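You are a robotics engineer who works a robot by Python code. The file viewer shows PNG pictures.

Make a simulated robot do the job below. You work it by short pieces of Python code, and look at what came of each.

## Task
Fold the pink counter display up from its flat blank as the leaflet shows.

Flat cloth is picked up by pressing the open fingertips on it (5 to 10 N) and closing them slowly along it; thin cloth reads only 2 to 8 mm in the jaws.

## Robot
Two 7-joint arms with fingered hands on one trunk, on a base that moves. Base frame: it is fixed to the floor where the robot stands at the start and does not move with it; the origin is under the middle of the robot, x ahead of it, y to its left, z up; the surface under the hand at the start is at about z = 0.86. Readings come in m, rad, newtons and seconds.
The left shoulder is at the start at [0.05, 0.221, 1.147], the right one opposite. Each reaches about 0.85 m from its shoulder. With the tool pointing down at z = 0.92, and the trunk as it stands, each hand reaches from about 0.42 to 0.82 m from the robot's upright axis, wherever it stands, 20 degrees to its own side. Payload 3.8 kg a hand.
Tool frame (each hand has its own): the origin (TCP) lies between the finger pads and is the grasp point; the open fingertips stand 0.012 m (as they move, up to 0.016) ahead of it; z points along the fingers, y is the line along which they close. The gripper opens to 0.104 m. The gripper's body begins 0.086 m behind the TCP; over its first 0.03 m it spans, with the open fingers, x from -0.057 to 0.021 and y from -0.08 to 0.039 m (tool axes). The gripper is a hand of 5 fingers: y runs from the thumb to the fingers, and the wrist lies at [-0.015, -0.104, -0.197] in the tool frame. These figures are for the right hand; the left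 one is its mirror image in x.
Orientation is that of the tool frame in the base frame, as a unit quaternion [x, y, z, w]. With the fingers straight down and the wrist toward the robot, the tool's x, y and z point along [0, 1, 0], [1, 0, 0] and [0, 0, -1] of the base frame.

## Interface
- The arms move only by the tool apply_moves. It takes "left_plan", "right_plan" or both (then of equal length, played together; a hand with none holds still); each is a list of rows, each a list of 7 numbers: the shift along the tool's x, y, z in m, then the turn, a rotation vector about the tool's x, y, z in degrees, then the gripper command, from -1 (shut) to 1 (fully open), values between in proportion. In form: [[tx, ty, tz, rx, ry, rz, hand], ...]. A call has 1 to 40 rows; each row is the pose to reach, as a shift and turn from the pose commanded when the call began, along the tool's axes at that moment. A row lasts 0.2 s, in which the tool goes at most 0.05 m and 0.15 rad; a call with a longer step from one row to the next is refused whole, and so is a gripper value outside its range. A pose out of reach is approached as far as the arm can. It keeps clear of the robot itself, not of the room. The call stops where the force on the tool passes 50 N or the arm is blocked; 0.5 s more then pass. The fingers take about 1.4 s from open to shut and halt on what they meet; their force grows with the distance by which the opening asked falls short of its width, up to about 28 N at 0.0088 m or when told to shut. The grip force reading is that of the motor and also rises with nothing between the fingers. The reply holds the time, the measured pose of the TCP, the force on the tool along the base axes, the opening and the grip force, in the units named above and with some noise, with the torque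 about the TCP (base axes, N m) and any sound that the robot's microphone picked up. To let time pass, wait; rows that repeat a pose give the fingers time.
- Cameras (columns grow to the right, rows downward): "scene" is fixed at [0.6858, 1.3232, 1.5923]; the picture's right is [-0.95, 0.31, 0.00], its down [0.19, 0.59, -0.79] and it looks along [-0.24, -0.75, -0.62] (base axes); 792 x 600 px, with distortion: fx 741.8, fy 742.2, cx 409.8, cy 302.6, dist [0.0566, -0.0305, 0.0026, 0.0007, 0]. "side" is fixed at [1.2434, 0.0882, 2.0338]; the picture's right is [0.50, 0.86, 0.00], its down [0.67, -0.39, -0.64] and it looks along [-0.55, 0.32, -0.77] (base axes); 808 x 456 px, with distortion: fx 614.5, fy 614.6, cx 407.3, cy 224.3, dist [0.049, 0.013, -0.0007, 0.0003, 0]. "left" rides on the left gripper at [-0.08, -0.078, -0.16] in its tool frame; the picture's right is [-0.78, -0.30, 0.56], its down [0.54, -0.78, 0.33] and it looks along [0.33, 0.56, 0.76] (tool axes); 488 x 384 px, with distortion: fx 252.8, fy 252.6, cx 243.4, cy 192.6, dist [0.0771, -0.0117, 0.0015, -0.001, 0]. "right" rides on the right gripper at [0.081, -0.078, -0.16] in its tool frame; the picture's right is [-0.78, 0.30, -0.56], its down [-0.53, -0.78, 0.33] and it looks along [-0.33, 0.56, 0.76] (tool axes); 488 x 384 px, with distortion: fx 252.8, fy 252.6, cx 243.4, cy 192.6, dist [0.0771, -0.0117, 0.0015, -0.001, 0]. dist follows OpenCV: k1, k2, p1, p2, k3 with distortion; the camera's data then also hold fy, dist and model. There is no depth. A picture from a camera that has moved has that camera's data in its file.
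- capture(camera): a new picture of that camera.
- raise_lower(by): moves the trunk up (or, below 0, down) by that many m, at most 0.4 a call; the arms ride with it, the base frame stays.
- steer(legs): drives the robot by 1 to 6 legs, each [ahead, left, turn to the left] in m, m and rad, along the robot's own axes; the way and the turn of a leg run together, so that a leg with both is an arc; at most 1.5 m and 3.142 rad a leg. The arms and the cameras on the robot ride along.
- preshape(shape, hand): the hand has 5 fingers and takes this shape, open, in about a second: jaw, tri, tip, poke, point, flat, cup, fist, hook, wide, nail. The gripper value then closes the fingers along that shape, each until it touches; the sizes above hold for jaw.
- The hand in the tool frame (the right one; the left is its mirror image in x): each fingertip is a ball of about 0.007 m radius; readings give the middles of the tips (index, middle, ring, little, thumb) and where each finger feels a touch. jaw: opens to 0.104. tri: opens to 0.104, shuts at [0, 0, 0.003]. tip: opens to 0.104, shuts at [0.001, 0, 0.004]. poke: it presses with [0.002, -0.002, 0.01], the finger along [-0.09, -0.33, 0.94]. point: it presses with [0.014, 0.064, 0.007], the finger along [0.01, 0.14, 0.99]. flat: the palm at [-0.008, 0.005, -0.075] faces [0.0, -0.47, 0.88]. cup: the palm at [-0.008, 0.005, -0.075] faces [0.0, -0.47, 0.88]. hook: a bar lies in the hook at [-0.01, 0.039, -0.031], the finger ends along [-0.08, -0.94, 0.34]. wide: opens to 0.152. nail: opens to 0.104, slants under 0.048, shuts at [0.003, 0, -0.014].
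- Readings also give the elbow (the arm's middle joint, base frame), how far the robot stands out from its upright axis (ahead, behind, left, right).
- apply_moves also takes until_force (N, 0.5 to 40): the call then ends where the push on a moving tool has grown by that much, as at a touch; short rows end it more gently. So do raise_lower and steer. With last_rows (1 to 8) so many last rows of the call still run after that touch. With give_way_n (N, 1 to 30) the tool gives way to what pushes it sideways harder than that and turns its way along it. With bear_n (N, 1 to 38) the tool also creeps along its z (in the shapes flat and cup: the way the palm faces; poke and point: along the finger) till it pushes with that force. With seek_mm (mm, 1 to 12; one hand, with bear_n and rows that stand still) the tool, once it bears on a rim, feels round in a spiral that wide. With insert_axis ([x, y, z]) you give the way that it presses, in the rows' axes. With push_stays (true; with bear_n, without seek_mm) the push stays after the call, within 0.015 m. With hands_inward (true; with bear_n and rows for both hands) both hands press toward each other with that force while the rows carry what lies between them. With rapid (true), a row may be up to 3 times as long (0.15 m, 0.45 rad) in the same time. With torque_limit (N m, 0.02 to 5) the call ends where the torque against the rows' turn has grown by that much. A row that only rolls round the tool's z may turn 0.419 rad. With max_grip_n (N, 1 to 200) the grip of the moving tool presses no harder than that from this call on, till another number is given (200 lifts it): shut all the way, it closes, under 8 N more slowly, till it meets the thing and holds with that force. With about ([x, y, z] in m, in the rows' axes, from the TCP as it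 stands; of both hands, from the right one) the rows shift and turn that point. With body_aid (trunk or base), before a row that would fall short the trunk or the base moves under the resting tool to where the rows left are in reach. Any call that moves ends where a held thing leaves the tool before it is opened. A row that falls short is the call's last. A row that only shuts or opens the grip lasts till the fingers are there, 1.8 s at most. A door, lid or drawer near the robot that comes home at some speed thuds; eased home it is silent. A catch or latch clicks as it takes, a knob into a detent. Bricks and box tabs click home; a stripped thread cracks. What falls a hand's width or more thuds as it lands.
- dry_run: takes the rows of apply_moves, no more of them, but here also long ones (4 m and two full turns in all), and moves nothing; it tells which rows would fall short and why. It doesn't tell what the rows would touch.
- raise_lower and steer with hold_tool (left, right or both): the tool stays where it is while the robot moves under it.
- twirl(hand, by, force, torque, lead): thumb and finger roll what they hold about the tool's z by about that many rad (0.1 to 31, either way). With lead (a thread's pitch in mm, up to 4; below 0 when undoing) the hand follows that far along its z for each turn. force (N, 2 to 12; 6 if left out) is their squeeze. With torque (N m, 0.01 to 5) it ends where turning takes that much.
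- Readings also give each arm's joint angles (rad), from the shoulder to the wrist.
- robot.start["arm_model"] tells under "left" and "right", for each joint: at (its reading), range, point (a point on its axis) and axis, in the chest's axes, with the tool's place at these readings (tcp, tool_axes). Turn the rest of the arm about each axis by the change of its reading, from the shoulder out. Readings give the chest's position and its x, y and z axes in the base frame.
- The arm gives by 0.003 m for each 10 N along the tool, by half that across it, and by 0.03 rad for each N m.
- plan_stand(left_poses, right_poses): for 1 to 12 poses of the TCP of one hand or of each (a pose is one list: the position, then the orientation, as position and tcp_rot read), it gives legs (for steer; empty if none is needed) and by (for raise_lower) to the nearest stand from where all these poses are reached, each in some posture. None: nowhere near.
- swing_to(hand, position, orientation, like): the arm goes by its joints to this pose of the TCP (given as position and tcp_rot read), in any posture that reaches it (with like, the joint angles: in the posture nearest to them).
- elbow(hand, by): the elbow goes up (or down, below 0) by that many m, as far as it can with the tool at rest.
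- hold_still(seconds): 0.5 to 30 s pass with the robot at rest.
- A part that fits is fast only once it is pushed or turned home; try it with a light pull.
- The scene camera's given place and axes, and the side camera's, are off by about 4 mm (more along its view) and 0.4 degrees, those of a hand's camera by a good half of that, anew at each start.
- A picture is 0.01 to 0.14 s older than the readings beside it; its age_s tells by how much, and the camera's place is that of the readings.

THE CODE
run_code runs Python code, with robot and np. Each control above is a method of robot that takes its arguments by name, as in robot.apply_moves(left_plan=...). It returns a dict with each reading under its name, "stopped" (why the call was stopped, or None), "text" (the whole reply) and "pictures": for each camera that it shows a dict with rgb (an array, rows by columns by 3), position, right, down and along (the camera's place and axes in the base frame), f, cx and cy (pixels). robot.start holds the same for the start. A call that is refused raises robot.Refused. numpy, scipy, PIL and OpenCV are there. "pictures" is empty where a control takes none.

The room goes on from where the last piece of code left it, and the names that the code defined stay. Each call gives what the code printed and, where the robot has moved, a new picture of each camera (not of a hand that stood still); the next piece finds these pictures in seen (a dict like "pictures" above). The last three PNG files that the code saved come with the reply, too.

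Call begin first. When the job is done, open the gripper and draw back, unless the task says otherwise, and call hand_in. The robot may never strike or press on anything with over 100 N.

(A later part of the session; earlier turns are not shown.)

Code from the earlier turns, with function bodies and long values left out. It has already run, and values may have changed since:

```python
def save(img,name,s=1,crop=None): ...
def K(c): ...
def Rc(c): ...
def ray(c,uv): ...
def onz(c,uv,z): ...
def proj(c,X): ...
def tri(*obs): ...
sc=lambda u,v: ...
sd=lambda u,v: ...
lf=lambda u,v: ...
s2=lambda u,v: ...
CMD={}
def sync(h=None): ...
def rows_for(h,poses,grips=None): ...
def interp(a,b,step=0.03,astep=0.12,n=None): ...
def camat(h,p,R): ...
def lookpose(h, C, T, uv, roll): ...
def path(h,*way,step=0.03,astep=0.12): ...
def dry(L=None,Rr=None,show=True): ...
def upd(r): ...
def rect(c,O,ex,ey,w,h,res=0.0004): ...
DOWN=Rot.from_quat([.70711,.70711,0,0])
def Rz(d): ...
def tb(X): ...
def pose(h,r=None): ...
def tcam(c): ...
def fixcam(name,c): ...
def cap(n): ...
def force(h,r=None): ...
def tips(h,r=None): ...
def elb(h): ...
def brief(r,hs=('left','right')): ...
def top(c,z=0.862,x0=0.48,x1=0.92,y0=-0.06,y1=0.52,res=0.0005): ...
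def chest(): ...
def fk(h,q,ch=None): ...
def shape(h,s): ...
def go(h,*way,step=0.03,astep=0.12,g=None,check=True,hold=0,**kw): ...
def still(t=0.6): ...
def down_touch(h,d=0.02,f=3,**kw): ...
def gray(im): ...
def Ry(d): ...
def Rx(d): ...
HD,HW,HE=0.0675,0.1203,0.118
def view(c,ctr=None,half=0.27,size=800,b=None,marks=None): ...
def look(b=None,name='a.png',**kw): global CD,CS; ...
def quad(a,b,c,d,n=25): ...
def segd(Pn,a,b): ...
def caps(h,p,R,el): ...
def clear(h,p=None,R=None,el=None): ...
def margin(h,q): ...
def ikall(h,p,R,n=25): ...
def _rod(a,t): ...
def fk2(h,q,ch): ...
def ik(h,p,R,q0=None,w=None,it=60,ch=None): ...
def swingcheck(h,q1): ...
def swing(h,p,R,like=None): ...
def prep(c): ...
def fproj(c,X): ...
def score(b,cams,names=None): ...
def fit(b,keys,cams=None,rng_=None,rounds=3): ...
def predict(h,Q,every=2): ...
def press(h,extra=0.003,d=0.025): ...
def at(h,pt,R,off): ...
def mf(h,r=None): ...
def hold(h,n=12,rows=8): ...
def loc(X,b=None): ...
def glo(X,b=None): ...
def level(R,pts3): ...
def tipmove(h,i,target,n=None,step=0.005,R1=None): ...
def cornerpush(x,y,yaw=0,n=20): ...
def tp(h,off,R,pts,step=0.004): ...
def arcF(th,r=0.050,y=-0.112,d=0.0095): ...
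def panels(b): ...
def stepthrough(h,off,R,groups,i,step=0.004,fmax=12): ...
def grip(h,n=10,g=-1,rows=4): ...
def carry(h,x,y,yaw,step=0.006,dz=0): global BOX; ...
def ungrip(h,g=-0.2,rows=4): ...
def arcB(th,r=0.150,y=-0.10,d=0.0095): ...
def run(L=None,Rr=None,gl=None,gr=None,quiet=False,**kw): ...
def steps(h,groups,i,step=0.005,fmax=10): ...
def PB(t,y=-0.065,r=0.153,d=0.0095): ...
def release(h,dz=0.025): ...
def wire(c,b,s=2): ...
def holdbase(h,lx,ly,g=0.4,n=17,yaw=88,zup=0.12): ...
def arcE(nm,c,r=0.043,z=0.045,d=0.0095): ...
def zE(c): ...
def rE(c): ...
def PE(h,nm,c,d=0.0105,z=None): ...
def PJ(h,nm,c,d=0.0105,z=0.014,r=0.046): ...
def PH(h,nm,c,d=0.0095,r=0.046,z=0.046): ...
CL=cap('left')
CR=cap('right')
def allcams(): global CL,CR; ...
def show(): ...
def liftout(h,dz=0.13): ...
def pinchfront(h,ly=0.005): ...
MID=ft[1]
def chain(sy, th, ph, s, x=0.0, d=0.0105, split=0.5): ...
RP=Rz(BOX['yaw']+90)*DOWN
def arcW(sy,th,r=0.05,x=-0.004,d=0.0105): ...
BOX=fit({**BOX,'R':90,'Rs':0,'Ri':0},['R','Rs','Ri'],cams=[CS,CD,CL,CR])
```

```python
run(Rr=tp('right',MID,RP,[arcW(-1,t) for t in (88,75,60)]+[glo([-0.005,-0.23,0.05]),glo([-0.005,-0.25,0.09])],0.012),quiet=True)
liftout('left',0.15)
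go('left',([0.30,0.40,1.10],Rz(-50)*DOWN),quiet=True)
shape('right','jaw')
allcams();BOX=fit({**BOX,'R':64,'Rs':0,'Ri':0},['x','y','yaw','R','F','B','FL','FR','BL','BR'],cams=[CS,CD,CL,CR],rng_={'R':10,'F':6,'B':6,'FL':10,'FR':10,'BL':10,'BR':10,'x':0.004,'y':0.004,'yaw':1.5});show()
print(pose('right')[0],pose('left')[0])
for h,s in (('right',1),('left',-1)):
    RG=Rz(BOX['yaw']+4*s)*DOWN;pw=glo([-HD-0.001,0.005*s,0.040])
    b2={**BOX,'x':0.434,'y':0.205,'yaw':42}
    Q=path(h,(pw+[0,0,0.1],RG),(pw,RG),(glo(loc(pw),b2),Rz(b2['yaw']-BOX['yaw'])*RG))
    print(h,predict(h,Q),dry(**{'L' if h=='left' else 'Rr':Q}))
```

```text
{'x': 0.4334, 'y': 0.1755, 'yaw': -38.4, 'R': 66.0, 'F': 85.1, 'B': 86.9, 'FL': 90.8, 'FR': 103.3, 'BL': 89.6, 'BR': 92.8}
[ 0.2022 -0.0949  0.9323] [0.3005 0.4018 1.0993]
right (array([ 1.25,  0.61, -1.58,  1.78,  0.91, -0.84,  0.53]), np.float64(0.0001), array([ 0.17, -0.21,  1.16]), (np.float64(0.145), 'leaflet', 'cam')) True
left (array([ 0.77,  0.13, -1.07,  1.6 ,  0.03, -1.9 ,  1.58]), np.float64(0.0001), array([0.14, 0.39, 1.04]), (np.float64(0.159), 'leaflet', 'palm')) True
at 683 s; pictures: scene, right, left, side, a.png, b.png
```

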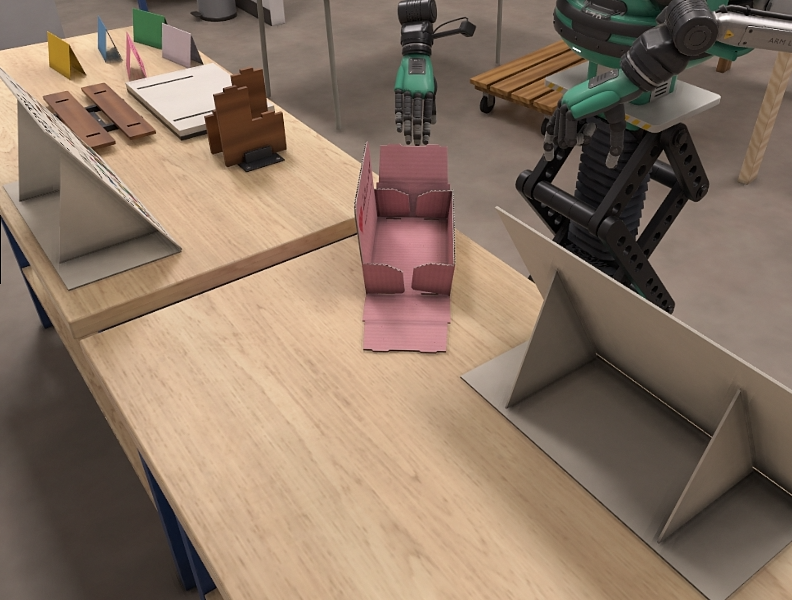

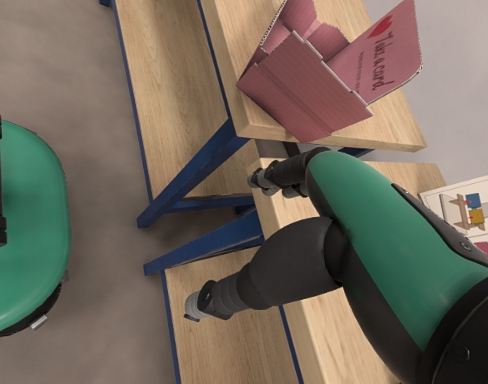

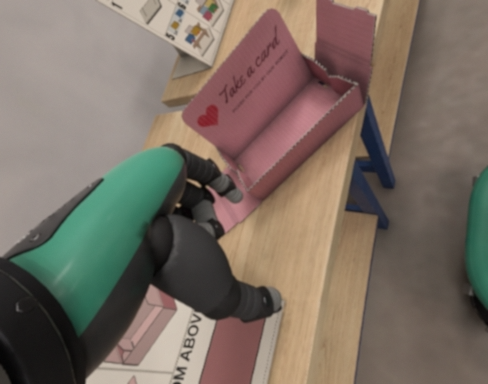

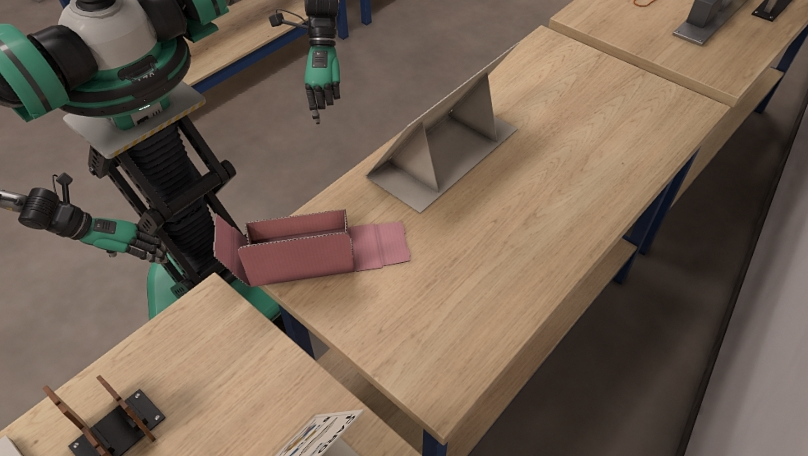

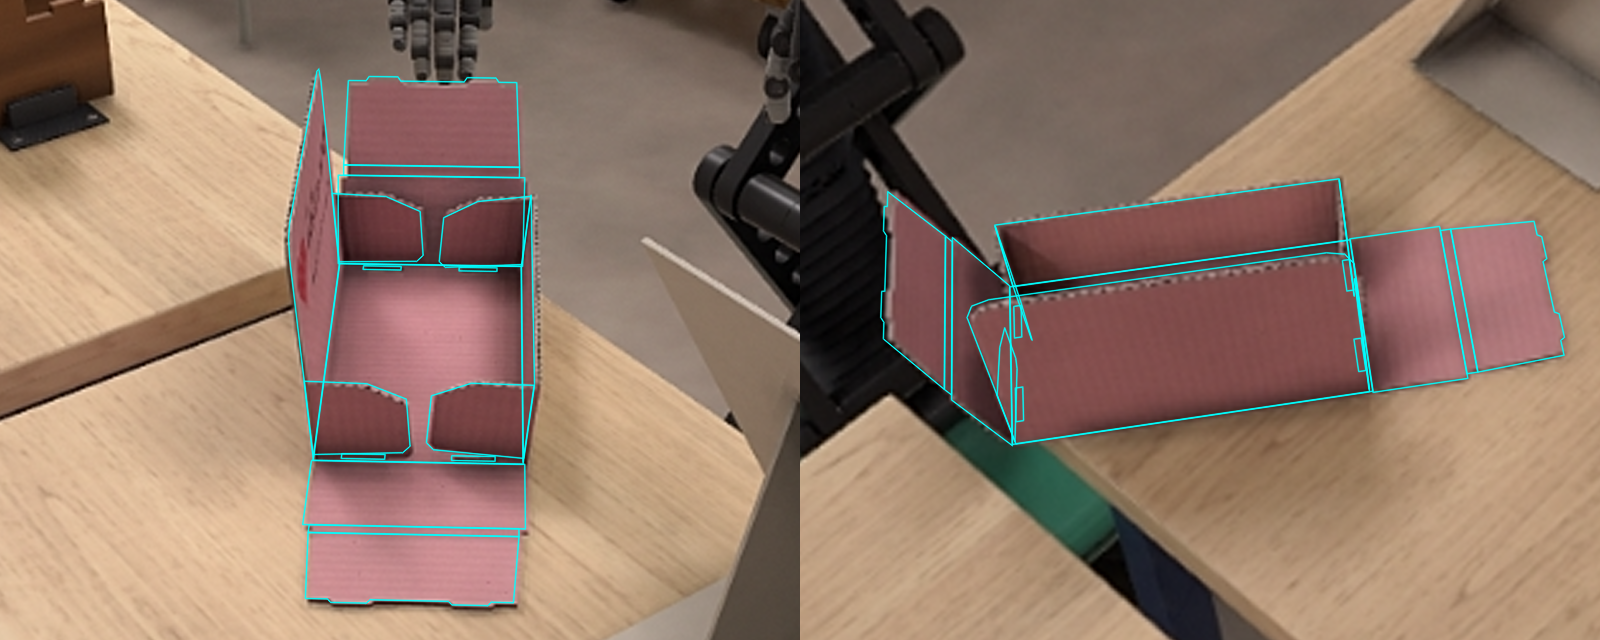

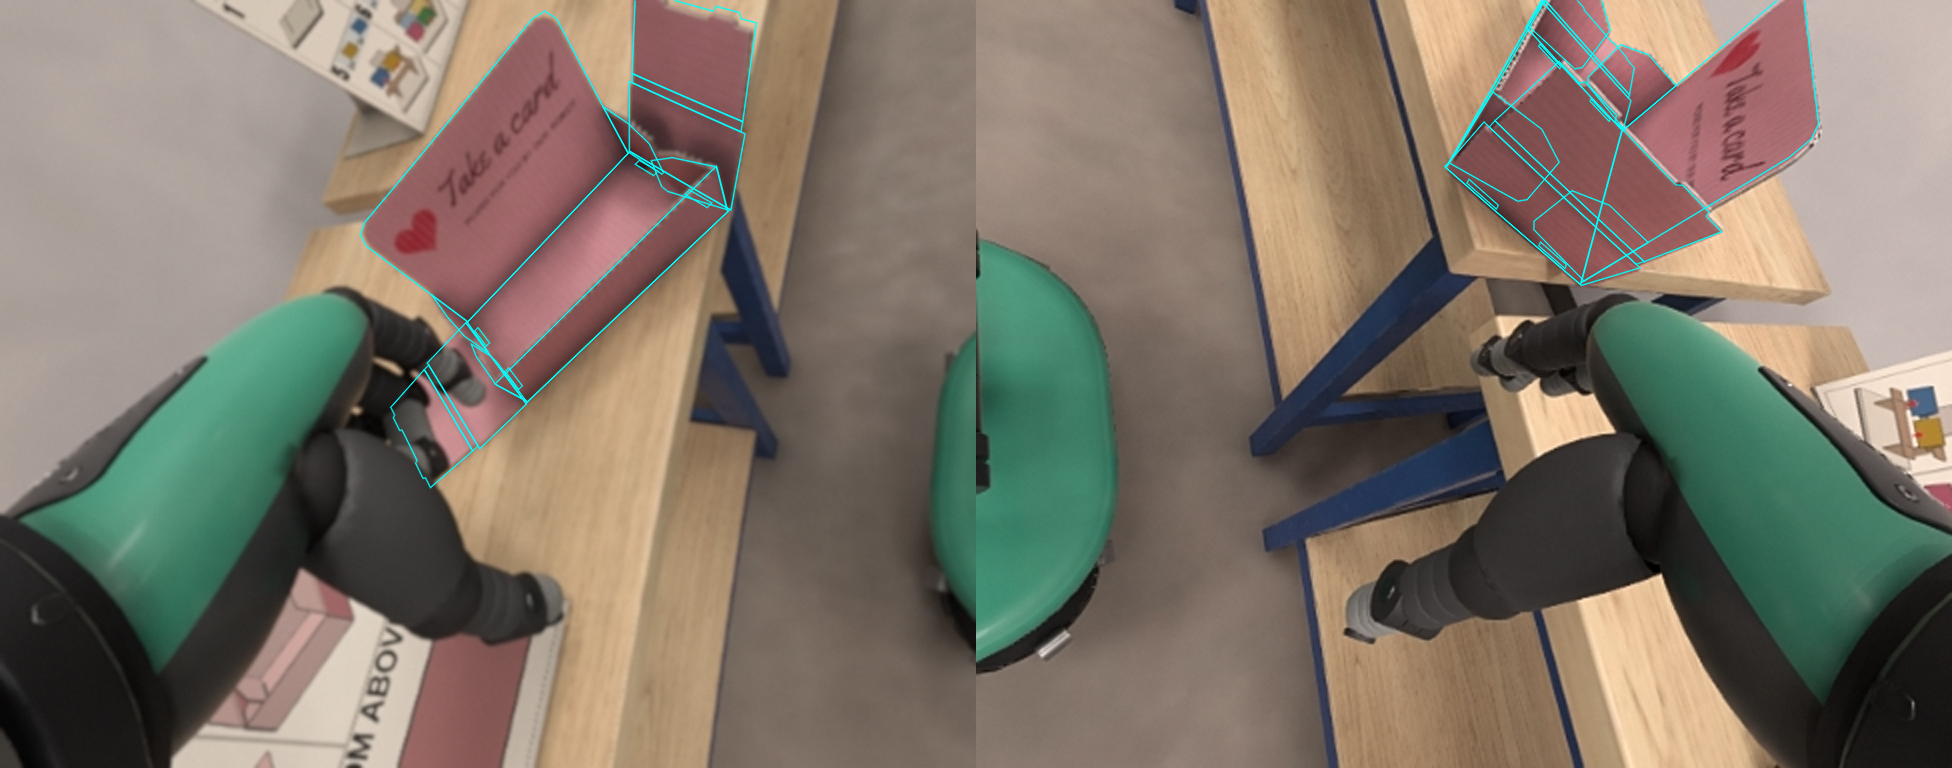

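```python
go('left',([0.20,0.53,1.05],Rz(-48)*DOWN),quiet=True)
go('right',([0.22,-0.07,1.07],CMD['right'][1]),([0.33,0.16,1.07],Rz(-20)*DOWN),quiet=True)
r=pinchfront('right')
print([loc(t).round(3) for t in tips('right')])
look(BOX)
```

```text
DRY: right hand would fall short: row 6, 7, 8, 9, 10, 11, 12 (row 6: joint 4 at its end (1 is at the shoulder); short by 0.012 m and 0.052 rad; another posture of the arm reaches the last pose; with body_aid the robot looks for a place from which the rows are in reach)
right fingertips at the last pose, as now bent (base frame): [[0.32, 0.257, 1.066], [0.324, 0.24, 1.066], [0.324, 0.223, 1.07], [0.322, 0.208, 1.089], [0.206, 0.255, 1.068]]
Traceback (most recent call last):
  File "code81", line 2, in <module>
    go('right',([0.22,-0.07,1.07],CMD['right'][1]),([0.33,0.16,1.07],Rz(-20)*DOWN),quiet=True)
    ~~^^^^^^^^^^^^^^^^^^^^^^^^^^^^^^^^^^^^^^^^^^^^^^^^^^^^^^^^^^^^^^^^^^^^^^^^^^^^^^^^^^^^^^^^
  File "code16", line 7, in go
    if check and not dry(**{k:v for k,v in a.items() if k in('L','Rr')}): raise RuntimeError('not in reach')
                                                                          ^^^^^^^^^^^^^^^^^^^^^^^^^^^^^^^^^^
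RuntimeError: not in reach
at 684 s; pictures: scene, right, left, side
```

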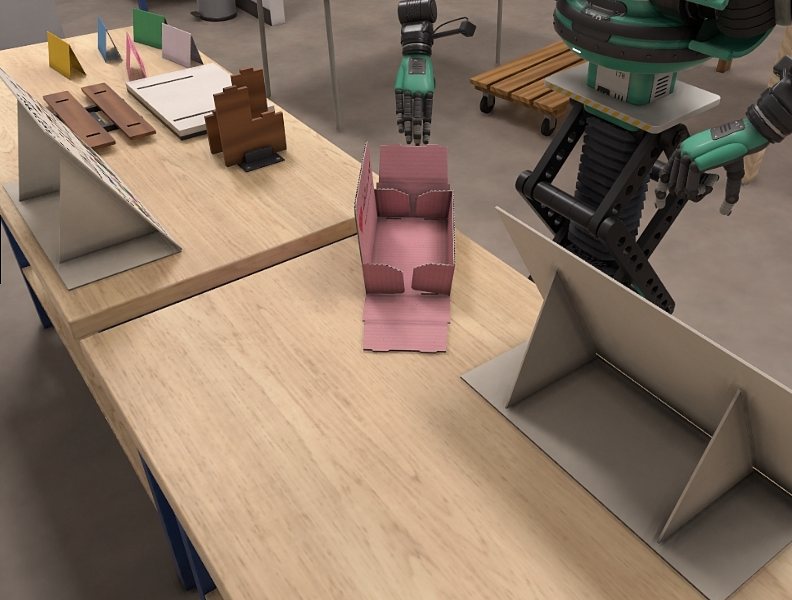

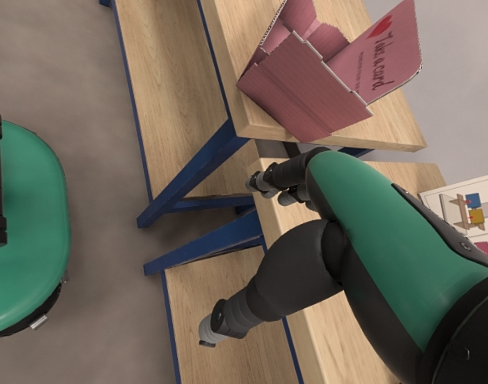

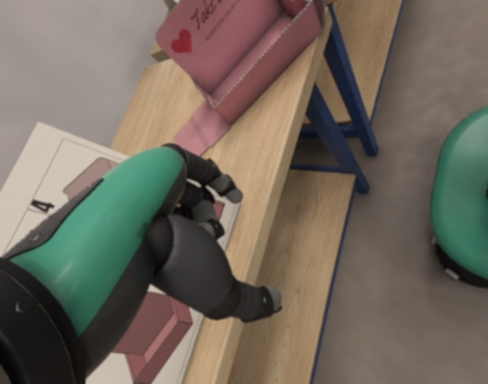

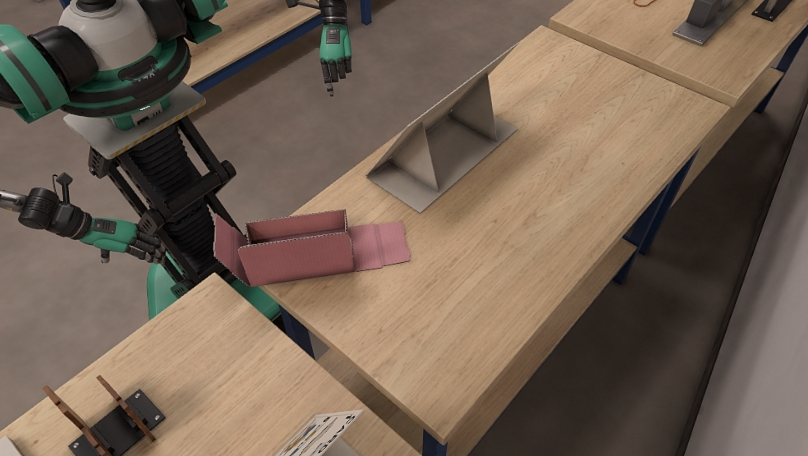

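```python
go('right',([0.23,-0.15,1.02],CMD['right'][1]),([0.32,-0.10,1.065],Rz(45)*DOWN),([0.36,0.14,1.06],Rz(0)*DOWN),quiet=True)
r=pinchfront('right')
print([loc(t).round(3) for t in tips('right')])
look(BOX)
```

```text
t=696.1 stop=None
 right p=[0.3834 0.2193 0.9034] F=[-0.4 -0.2  0.5] w=0.0002 elbow=[ 0.19 -0.05  1.12]
  | left_mean force: [-0.03, 0.11, -0.09]
  | right_mean force: [0.0, 0.12, 0.01]
  | right_touch: [[0.0055, 0.0015, 0.0054], [-0.0102, -0.0012, 0.0042], [-0.0271, -0.0019, 0.0012], -, [-0.0004, -0.0038, 0.002]]
10.4
[array([-0.061,  0.01 ,  0.037]), array([-0.06 , -0.007,  0.037]), array([-0.061, -0.024,  0.039]), array([-0.06 , -0.04 ,  0.053]), array([-0.074,  0.003,  0.038])]
at 696 s; pictures: scene, right, side, a.png
```

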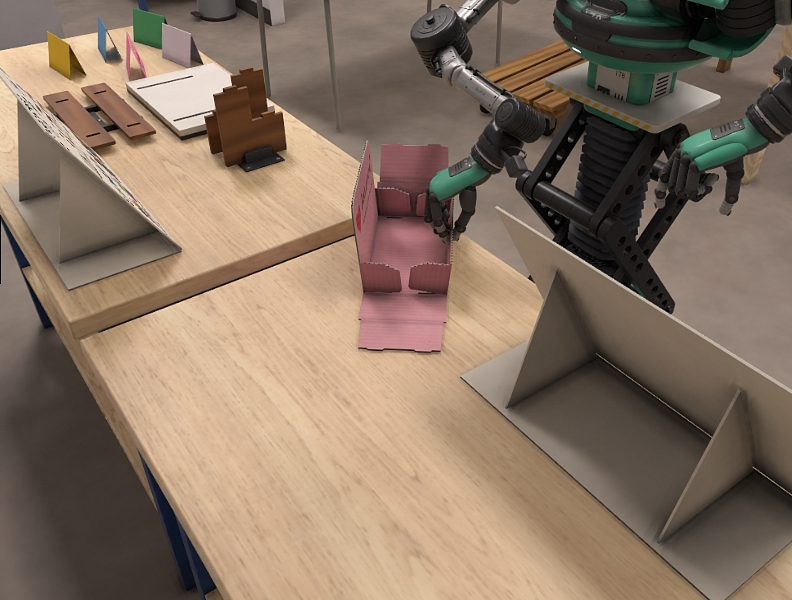

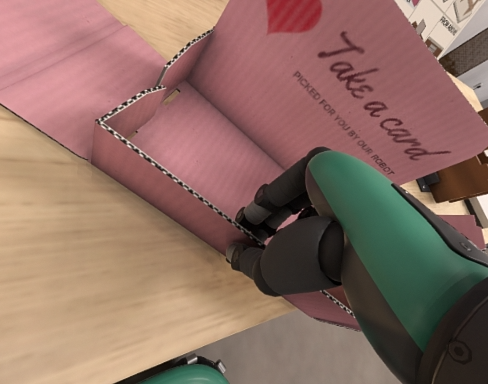

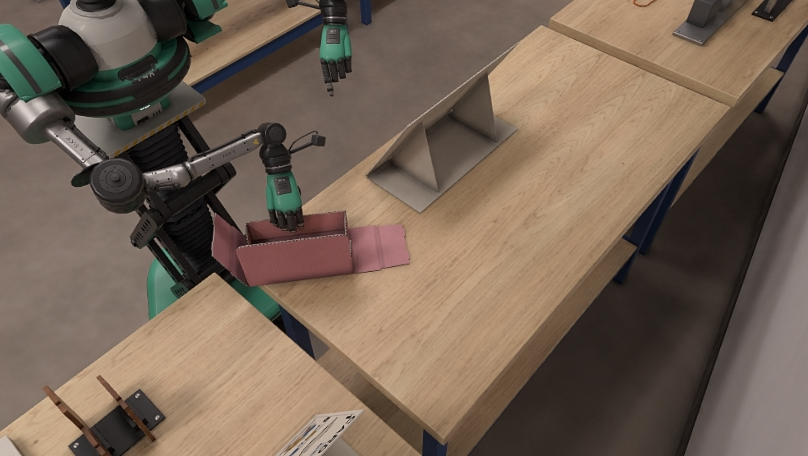

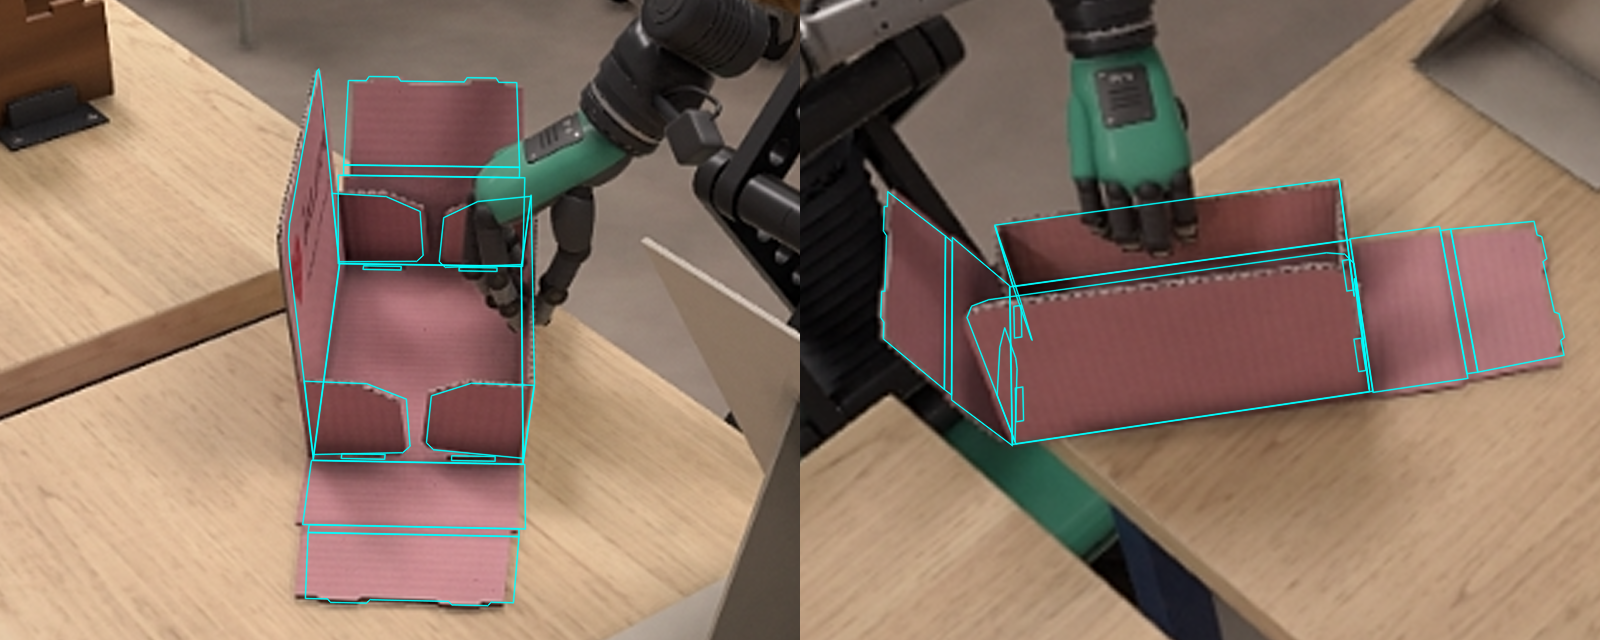

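```python
BOX['yaw']=-39.5
carry('right',0.445,0.178,0)
look(BOX)
carry('right',0.44,0.185,22)
carry('right',0.430,0.198,45)
ungrip('right')
go('right',(CMD['right'][0]+[0,0,0.075],CMD['right'][1]),step=0.015,hold=1,quiet=True)
allcams();BOX=fit({**BOX,'yaw':42},['yaw','x','y','yaw','R','F','B'],cams=[CS,CD,CL,CR],rng_={'R':10,'F':6,'B':6,'yaw':5});show()
```

```text
t=701.2 stop=None
 right p=[0.3768 0.1791 0.9029] F=[ 0.1 -0.3 -0.5] w=0.0007 elbow=[ 0.19 -0.16  1.13]
  | left_mean force: [-0.06, 0.2, 0.59]
  | right_mean force: [0.19, 0.15, 0.36]
  | right_touch: [[0.0079, 0.0021, 0.0053], [-0.01, -0.002, 0.0028], [-0.0259, -0.0052, 0.0003], -, [-0.0011, -0.0035, 0.002]]
t=704.5 stop=None
 right p=[0.3776 0.1599 0.9028] F=[-0.4  0.9  0.2] w=0.0012 elbow=[ 0.18 -0.21  1.15]
  | left_mean force: [0.53, -0.45, 0.17]
  | right_mean force: [-0.35, -0.32, -0.07]
  | right_touch: [[0.0068, 0.0009, 0.004], [-0.01, -0.0026, 0.0012], [-0.0263, -0.0061, 0.0005], -, [-0.0005, -0.0043, 0.0024]]
t=707.7 stop=None
 right p=[0.3788 0.1492 0.9035] F=[-0.8  0.5 -0.4] w=0.0012 elbow=[ 0.17 -0.23  1.17]
  | left_mean force: [0.05, -0.21, -0.13]
  | right_mean force: [-0.07, -0.22, -0.16]
  | right_touch: [[0.0071, 0.0012, 0.0044], [-0.0103, -0.0029, 0.0014], [-0.0268, -0.0064, -0.0011], -, [-0.0012, -0.0038, 0.0019]]
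{'yaw': 37.9, 'x': 0.4282, 'y': 0.1914, 'R': 64.6, 'F': 88.2, 'B': 86.3}
at 711 s; pictures: scene, right, side, a.png, b.png
```

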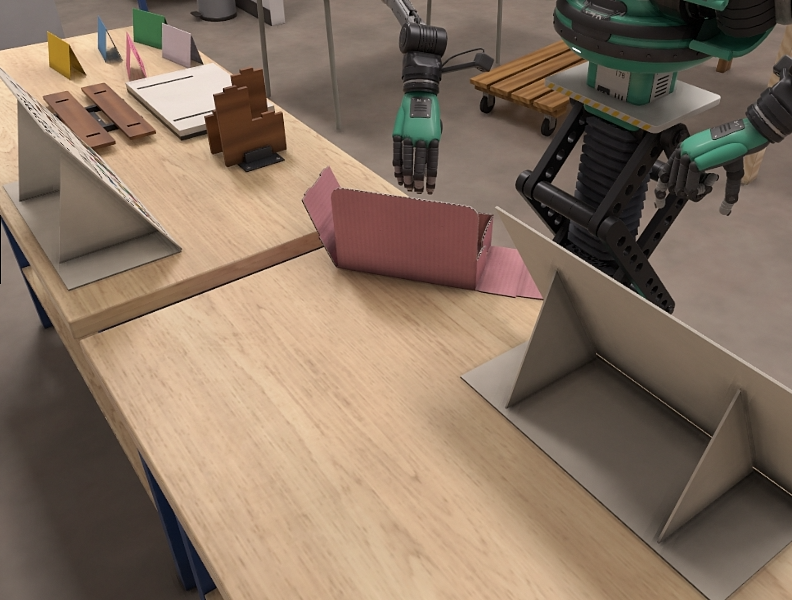

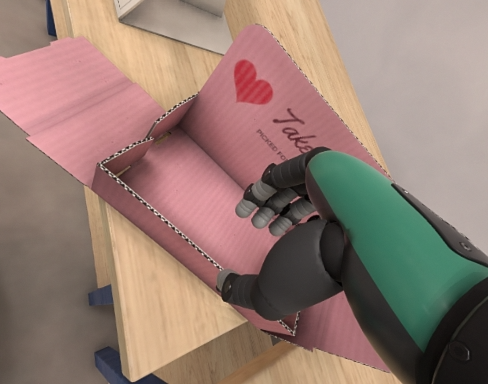

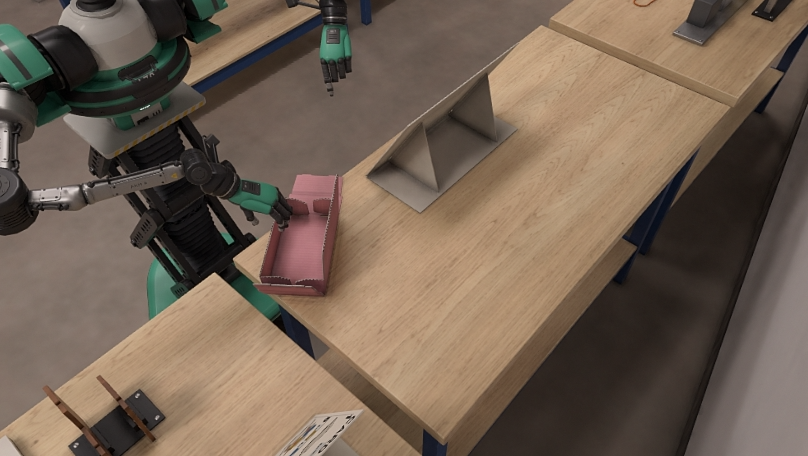

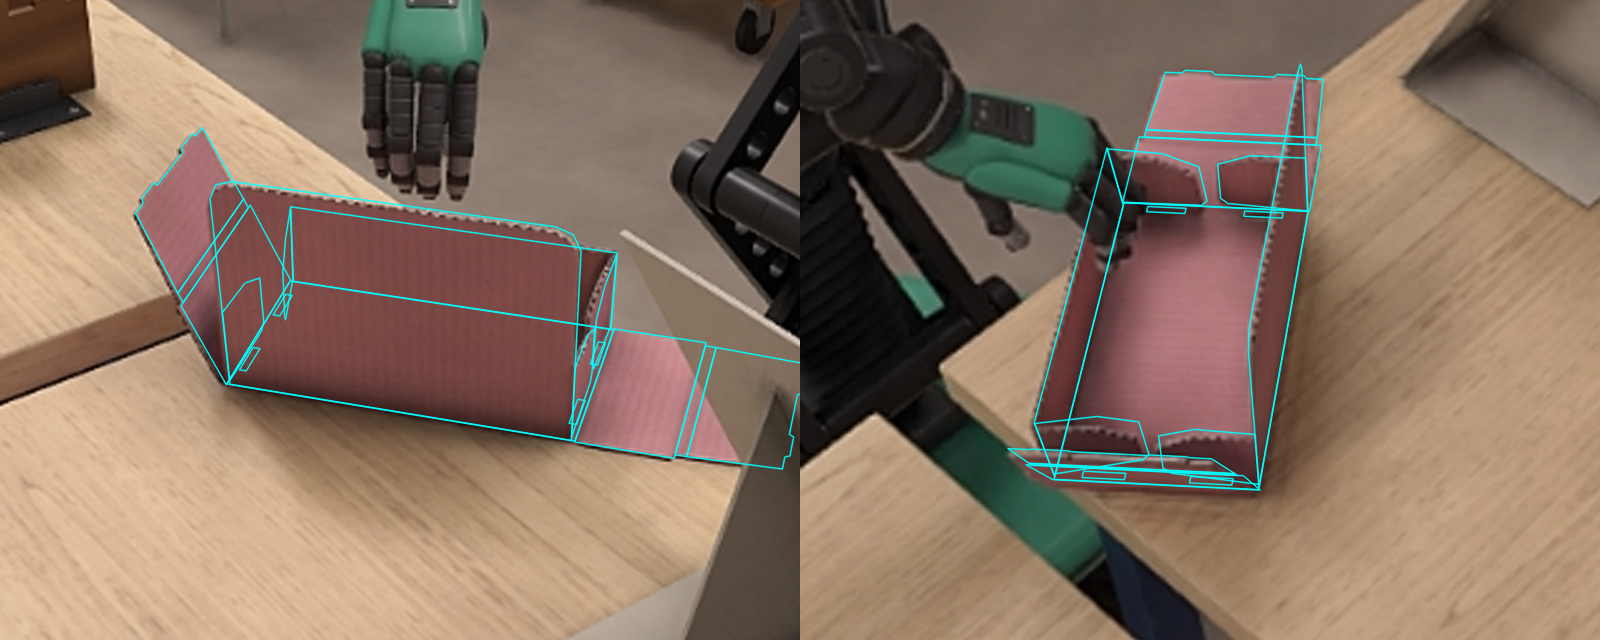

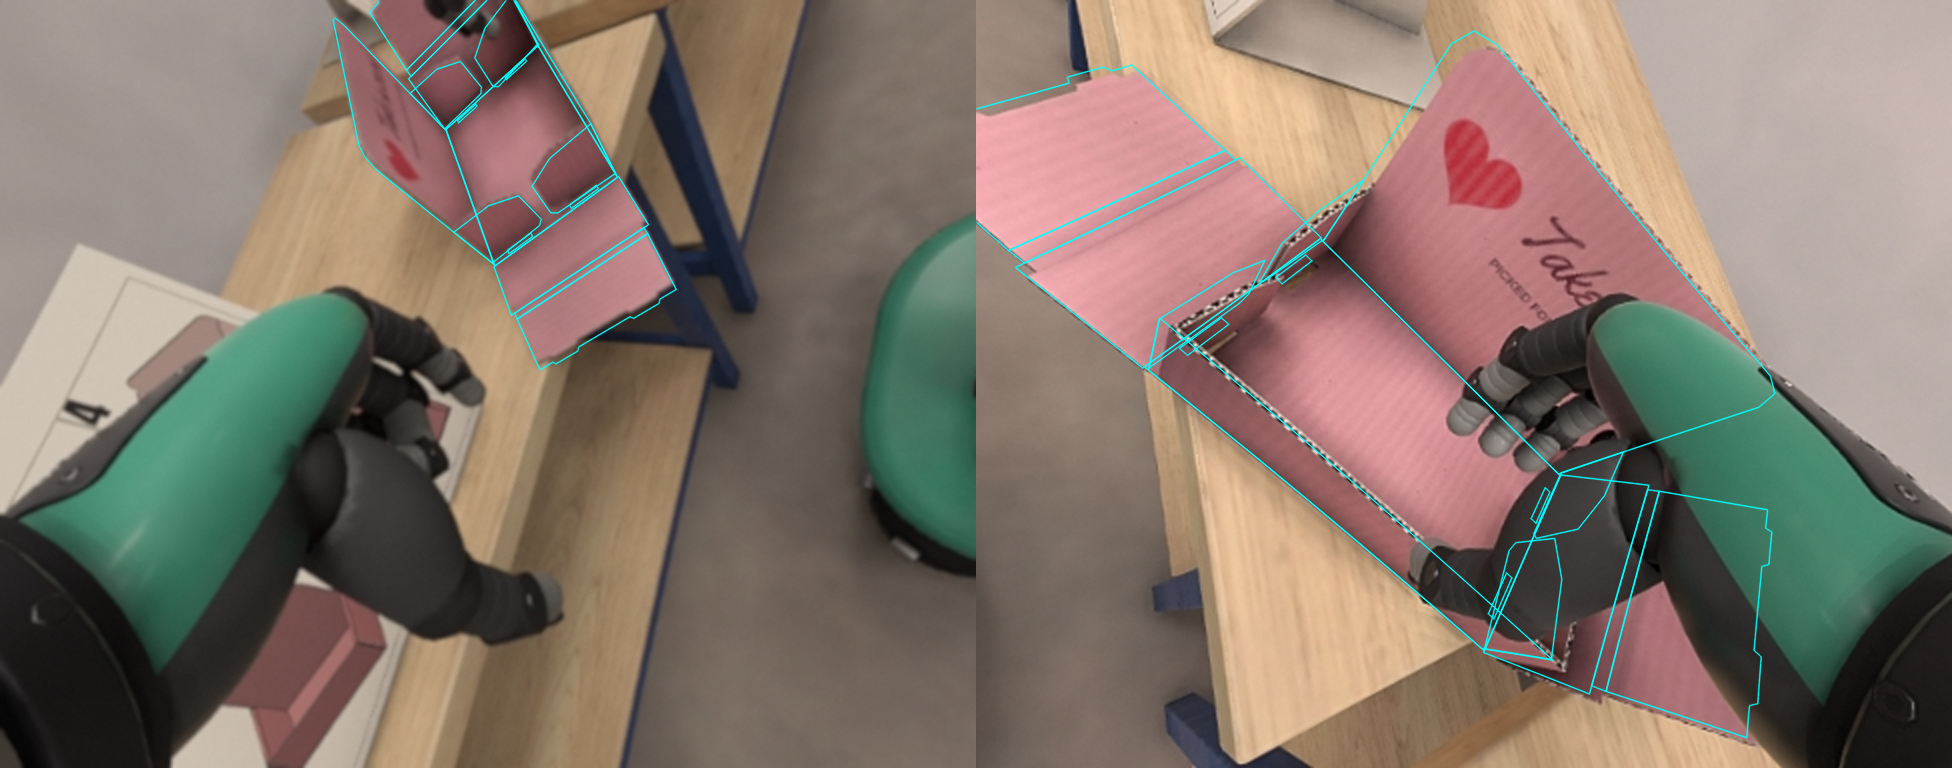

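```python
p=glo([0,-0.004,0]);BOX=fit({**BOX,'x':p[0],'y':p[1]},['x','y','yaw','R','F','B','FL','FR','BL','BR'],cams=[CS,CD,CL,CR],rng_={'R':5,'F':4,'B':4,'yaw':1,'x':0.002,'y':0.002,'FL':8,'FR':8,'BL':8,'BR':8});show()
MIDL=MID*[-1,1,1]
LP=Rz(BOX['yaw']-90)*DOWN
ptsL=[chain(1,0,0,0.082,-0.015,0.013)+[0,0,0.06],chain(1,0,0,0.082,-0.015,0.013),chain(1,0,0,0.05,-0.015,0.013)]+[chain(1,t,min(0.8*t,22),s,-0.008) for t,s in ((10,0.04),(20,0.035),(30,0.03),(50,0.03),(70,0.025),(85,0.015),(93,0.012))]
print(np.round(ptsL,3))
Q=tp('left',MIDL,LP,ptsL,0.02);print(predict('left',Q),dry(L=Q))
```

```text
{'x': 0.4304, 'y': 0.1872, 'yaw': 37.6, 'R': 66.7, 'F': 90.1, 'B': 85.0, 'FL': 97.3, 'FR': 107.5, 'BL': 89.7, 'BR': 85.2}
[[0.251 0.396 0.91 ]
 [0.251 0.396 0.85 ]
 [0.27  0.37  0.85 ]
 [0.282 0.367 0.878]
 [0.288 0.358 0.9  ]
 [0.296 0.348 0.917]
 [0.311 0.329 0.944]
 [0.33  0.304 0.956]
 [0.344 0.286 0.952]
 [0.351 0.277 0.95 ]]
(array([ 0.9 ,  1.44, -1.23,  2.24,  1.35, -0.69, -0.14]), np.float64(0.0001), array([-0.01,  0.66,  1.21]), (np.float64(0.115), 'leaflet', 'palm')) True
at 711 s; pictures: scene, side, a.png, b.png
```

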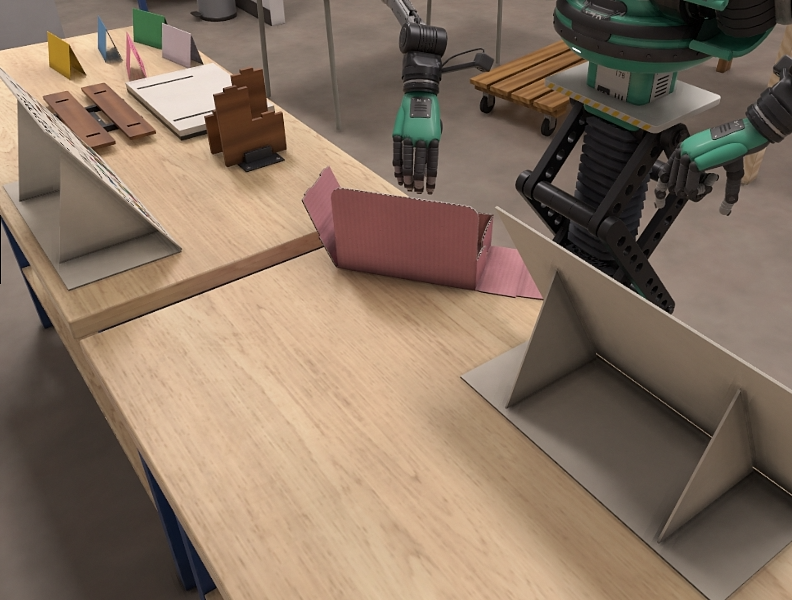

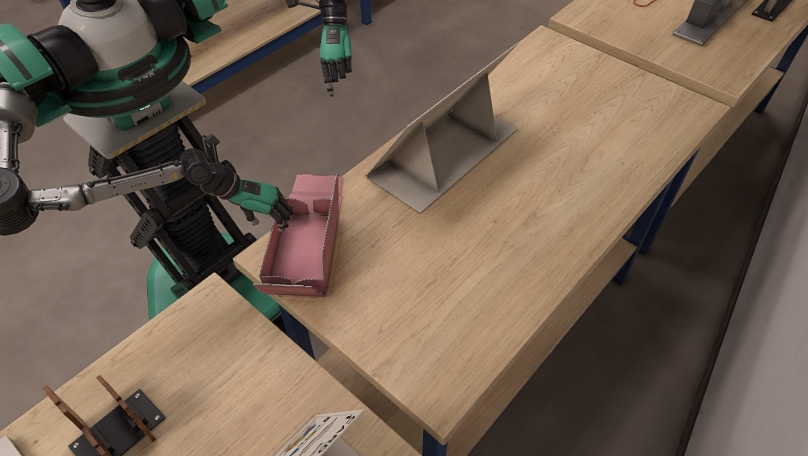

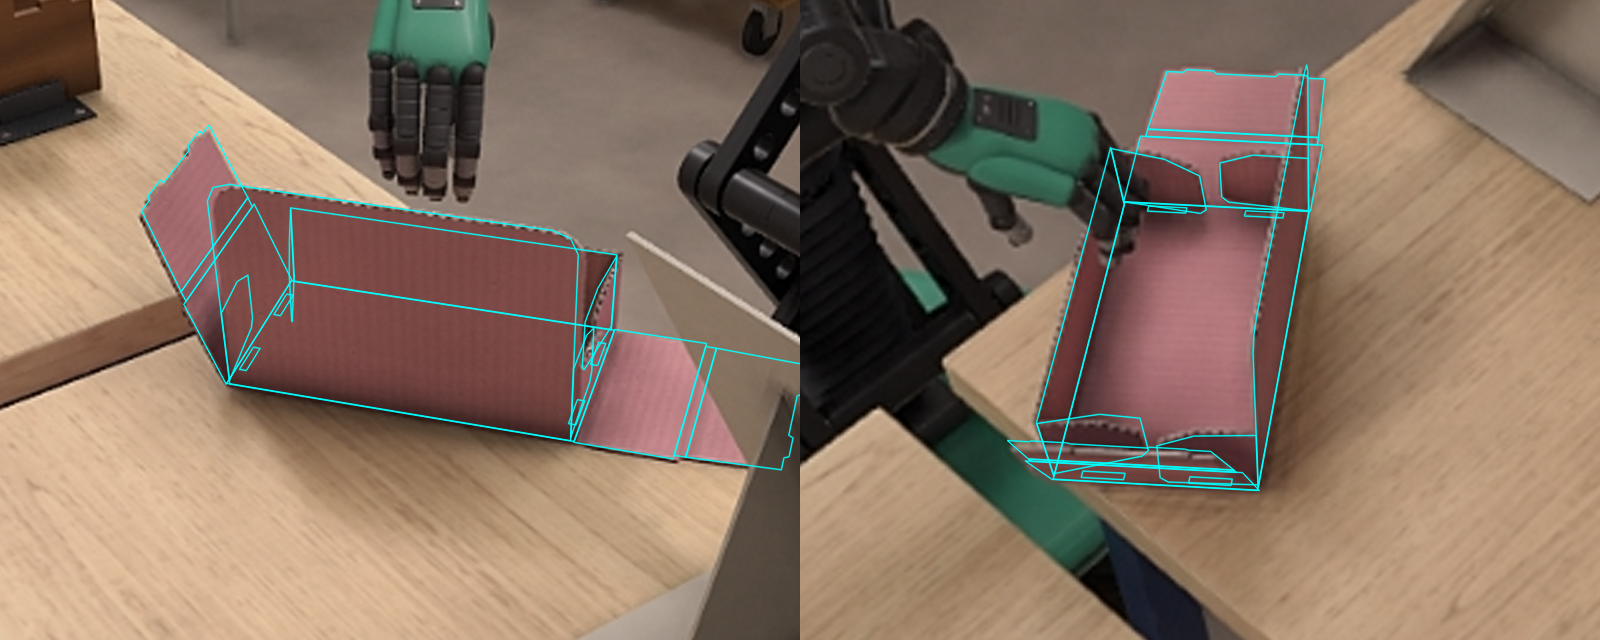

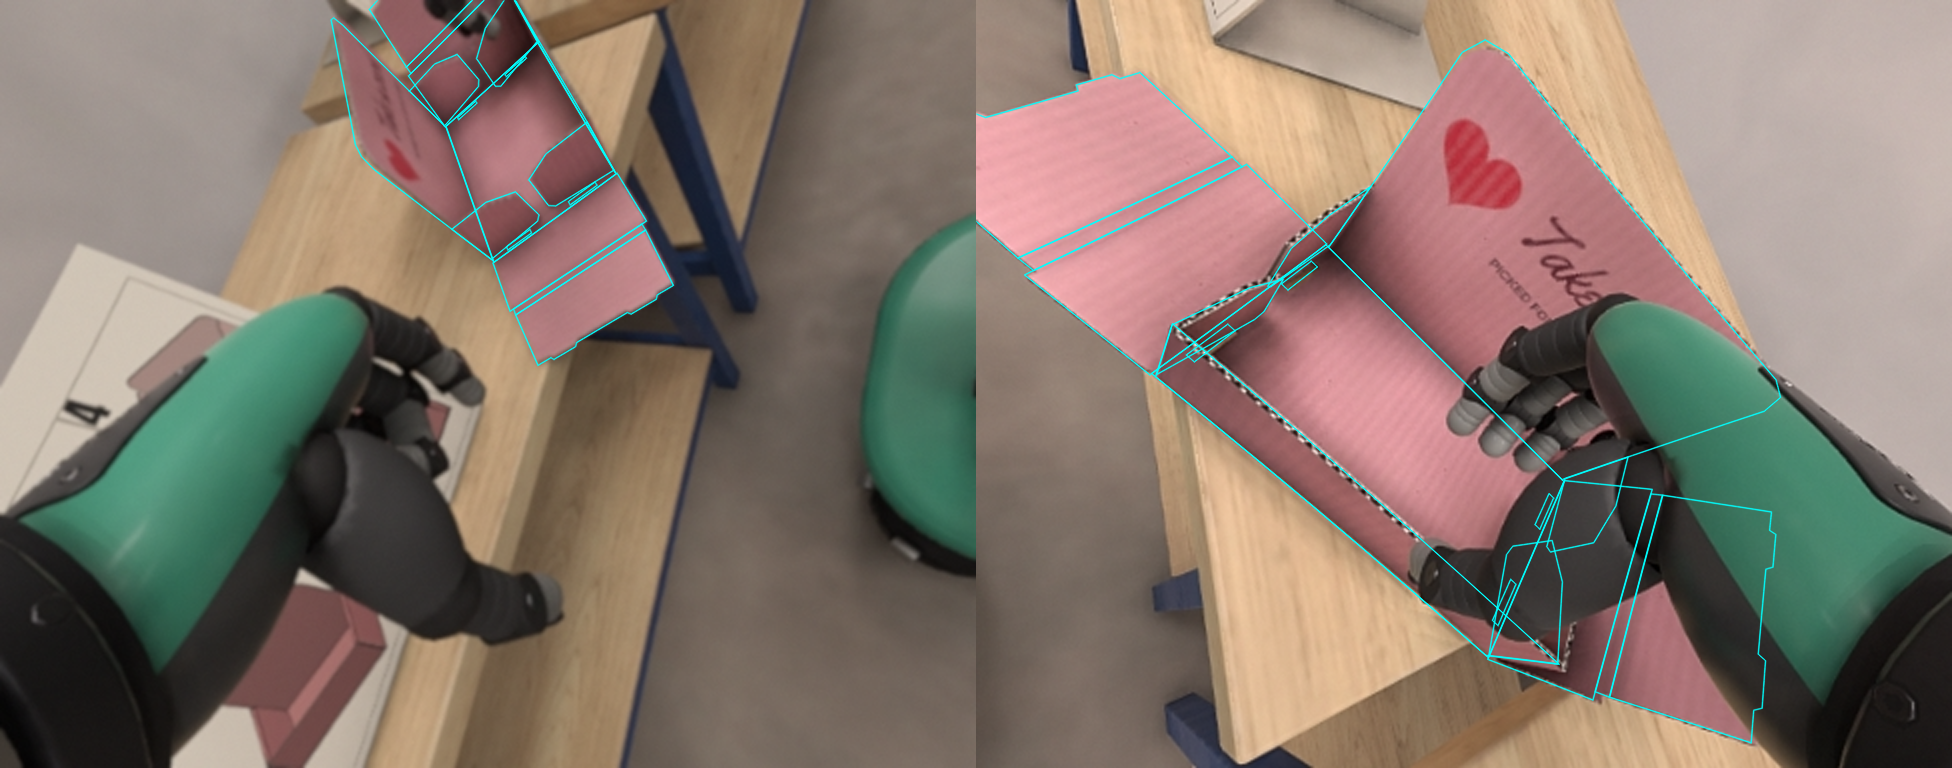

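```python
BOX.update(FR=97,BR=92)
go('right',(CMD['right'][0]+[0,0,0.05],CMD['right'][1]),step=0.02,quiet=True)
shape('right','tip')
r=holdbase('right',-0.018,-0.042,g=0.4,yaw=80,zup=0.14)
print([loc(t).round(3) for t in tips('right')])
shape('left','flat')
look(BOX)
```

```text
(array([ 1.3 ,  0.15, -1.46,  0.69,  1.96, -1.36, -1.64]), np.float64(0.0001), array([ 0.21, -0.08,  1.16]), (np.float64(0.229), 'holder', 'elbow'))
t=723.9 stop=None
 right p=[0.4419 0.1408 0.8743] F=[-1.5 -0.4 16.7] w=0.0726 elbow=[ 0.21 -0.07  1.15]
  | left_mean force: [-0.03, 0.0, 0.12]
  | right_mean force: [-0.2, -0.74, 15.56]
  | right_touch: [[0.003, 0.0467, 0.0103], -, -, -, [0.0041, -0.0467, 0.0121]]
[array([-0.012, -0.002,  0.008]), array([-0.012, -0.048,  0.065]), array([ 0.004, -0.054,  0.072]), array([ 0.015, -0.057,  0.078]), array([-0.026, -0.085,  0.009])]
at 725 s; pictures: scene, right, left, side, a.png
```

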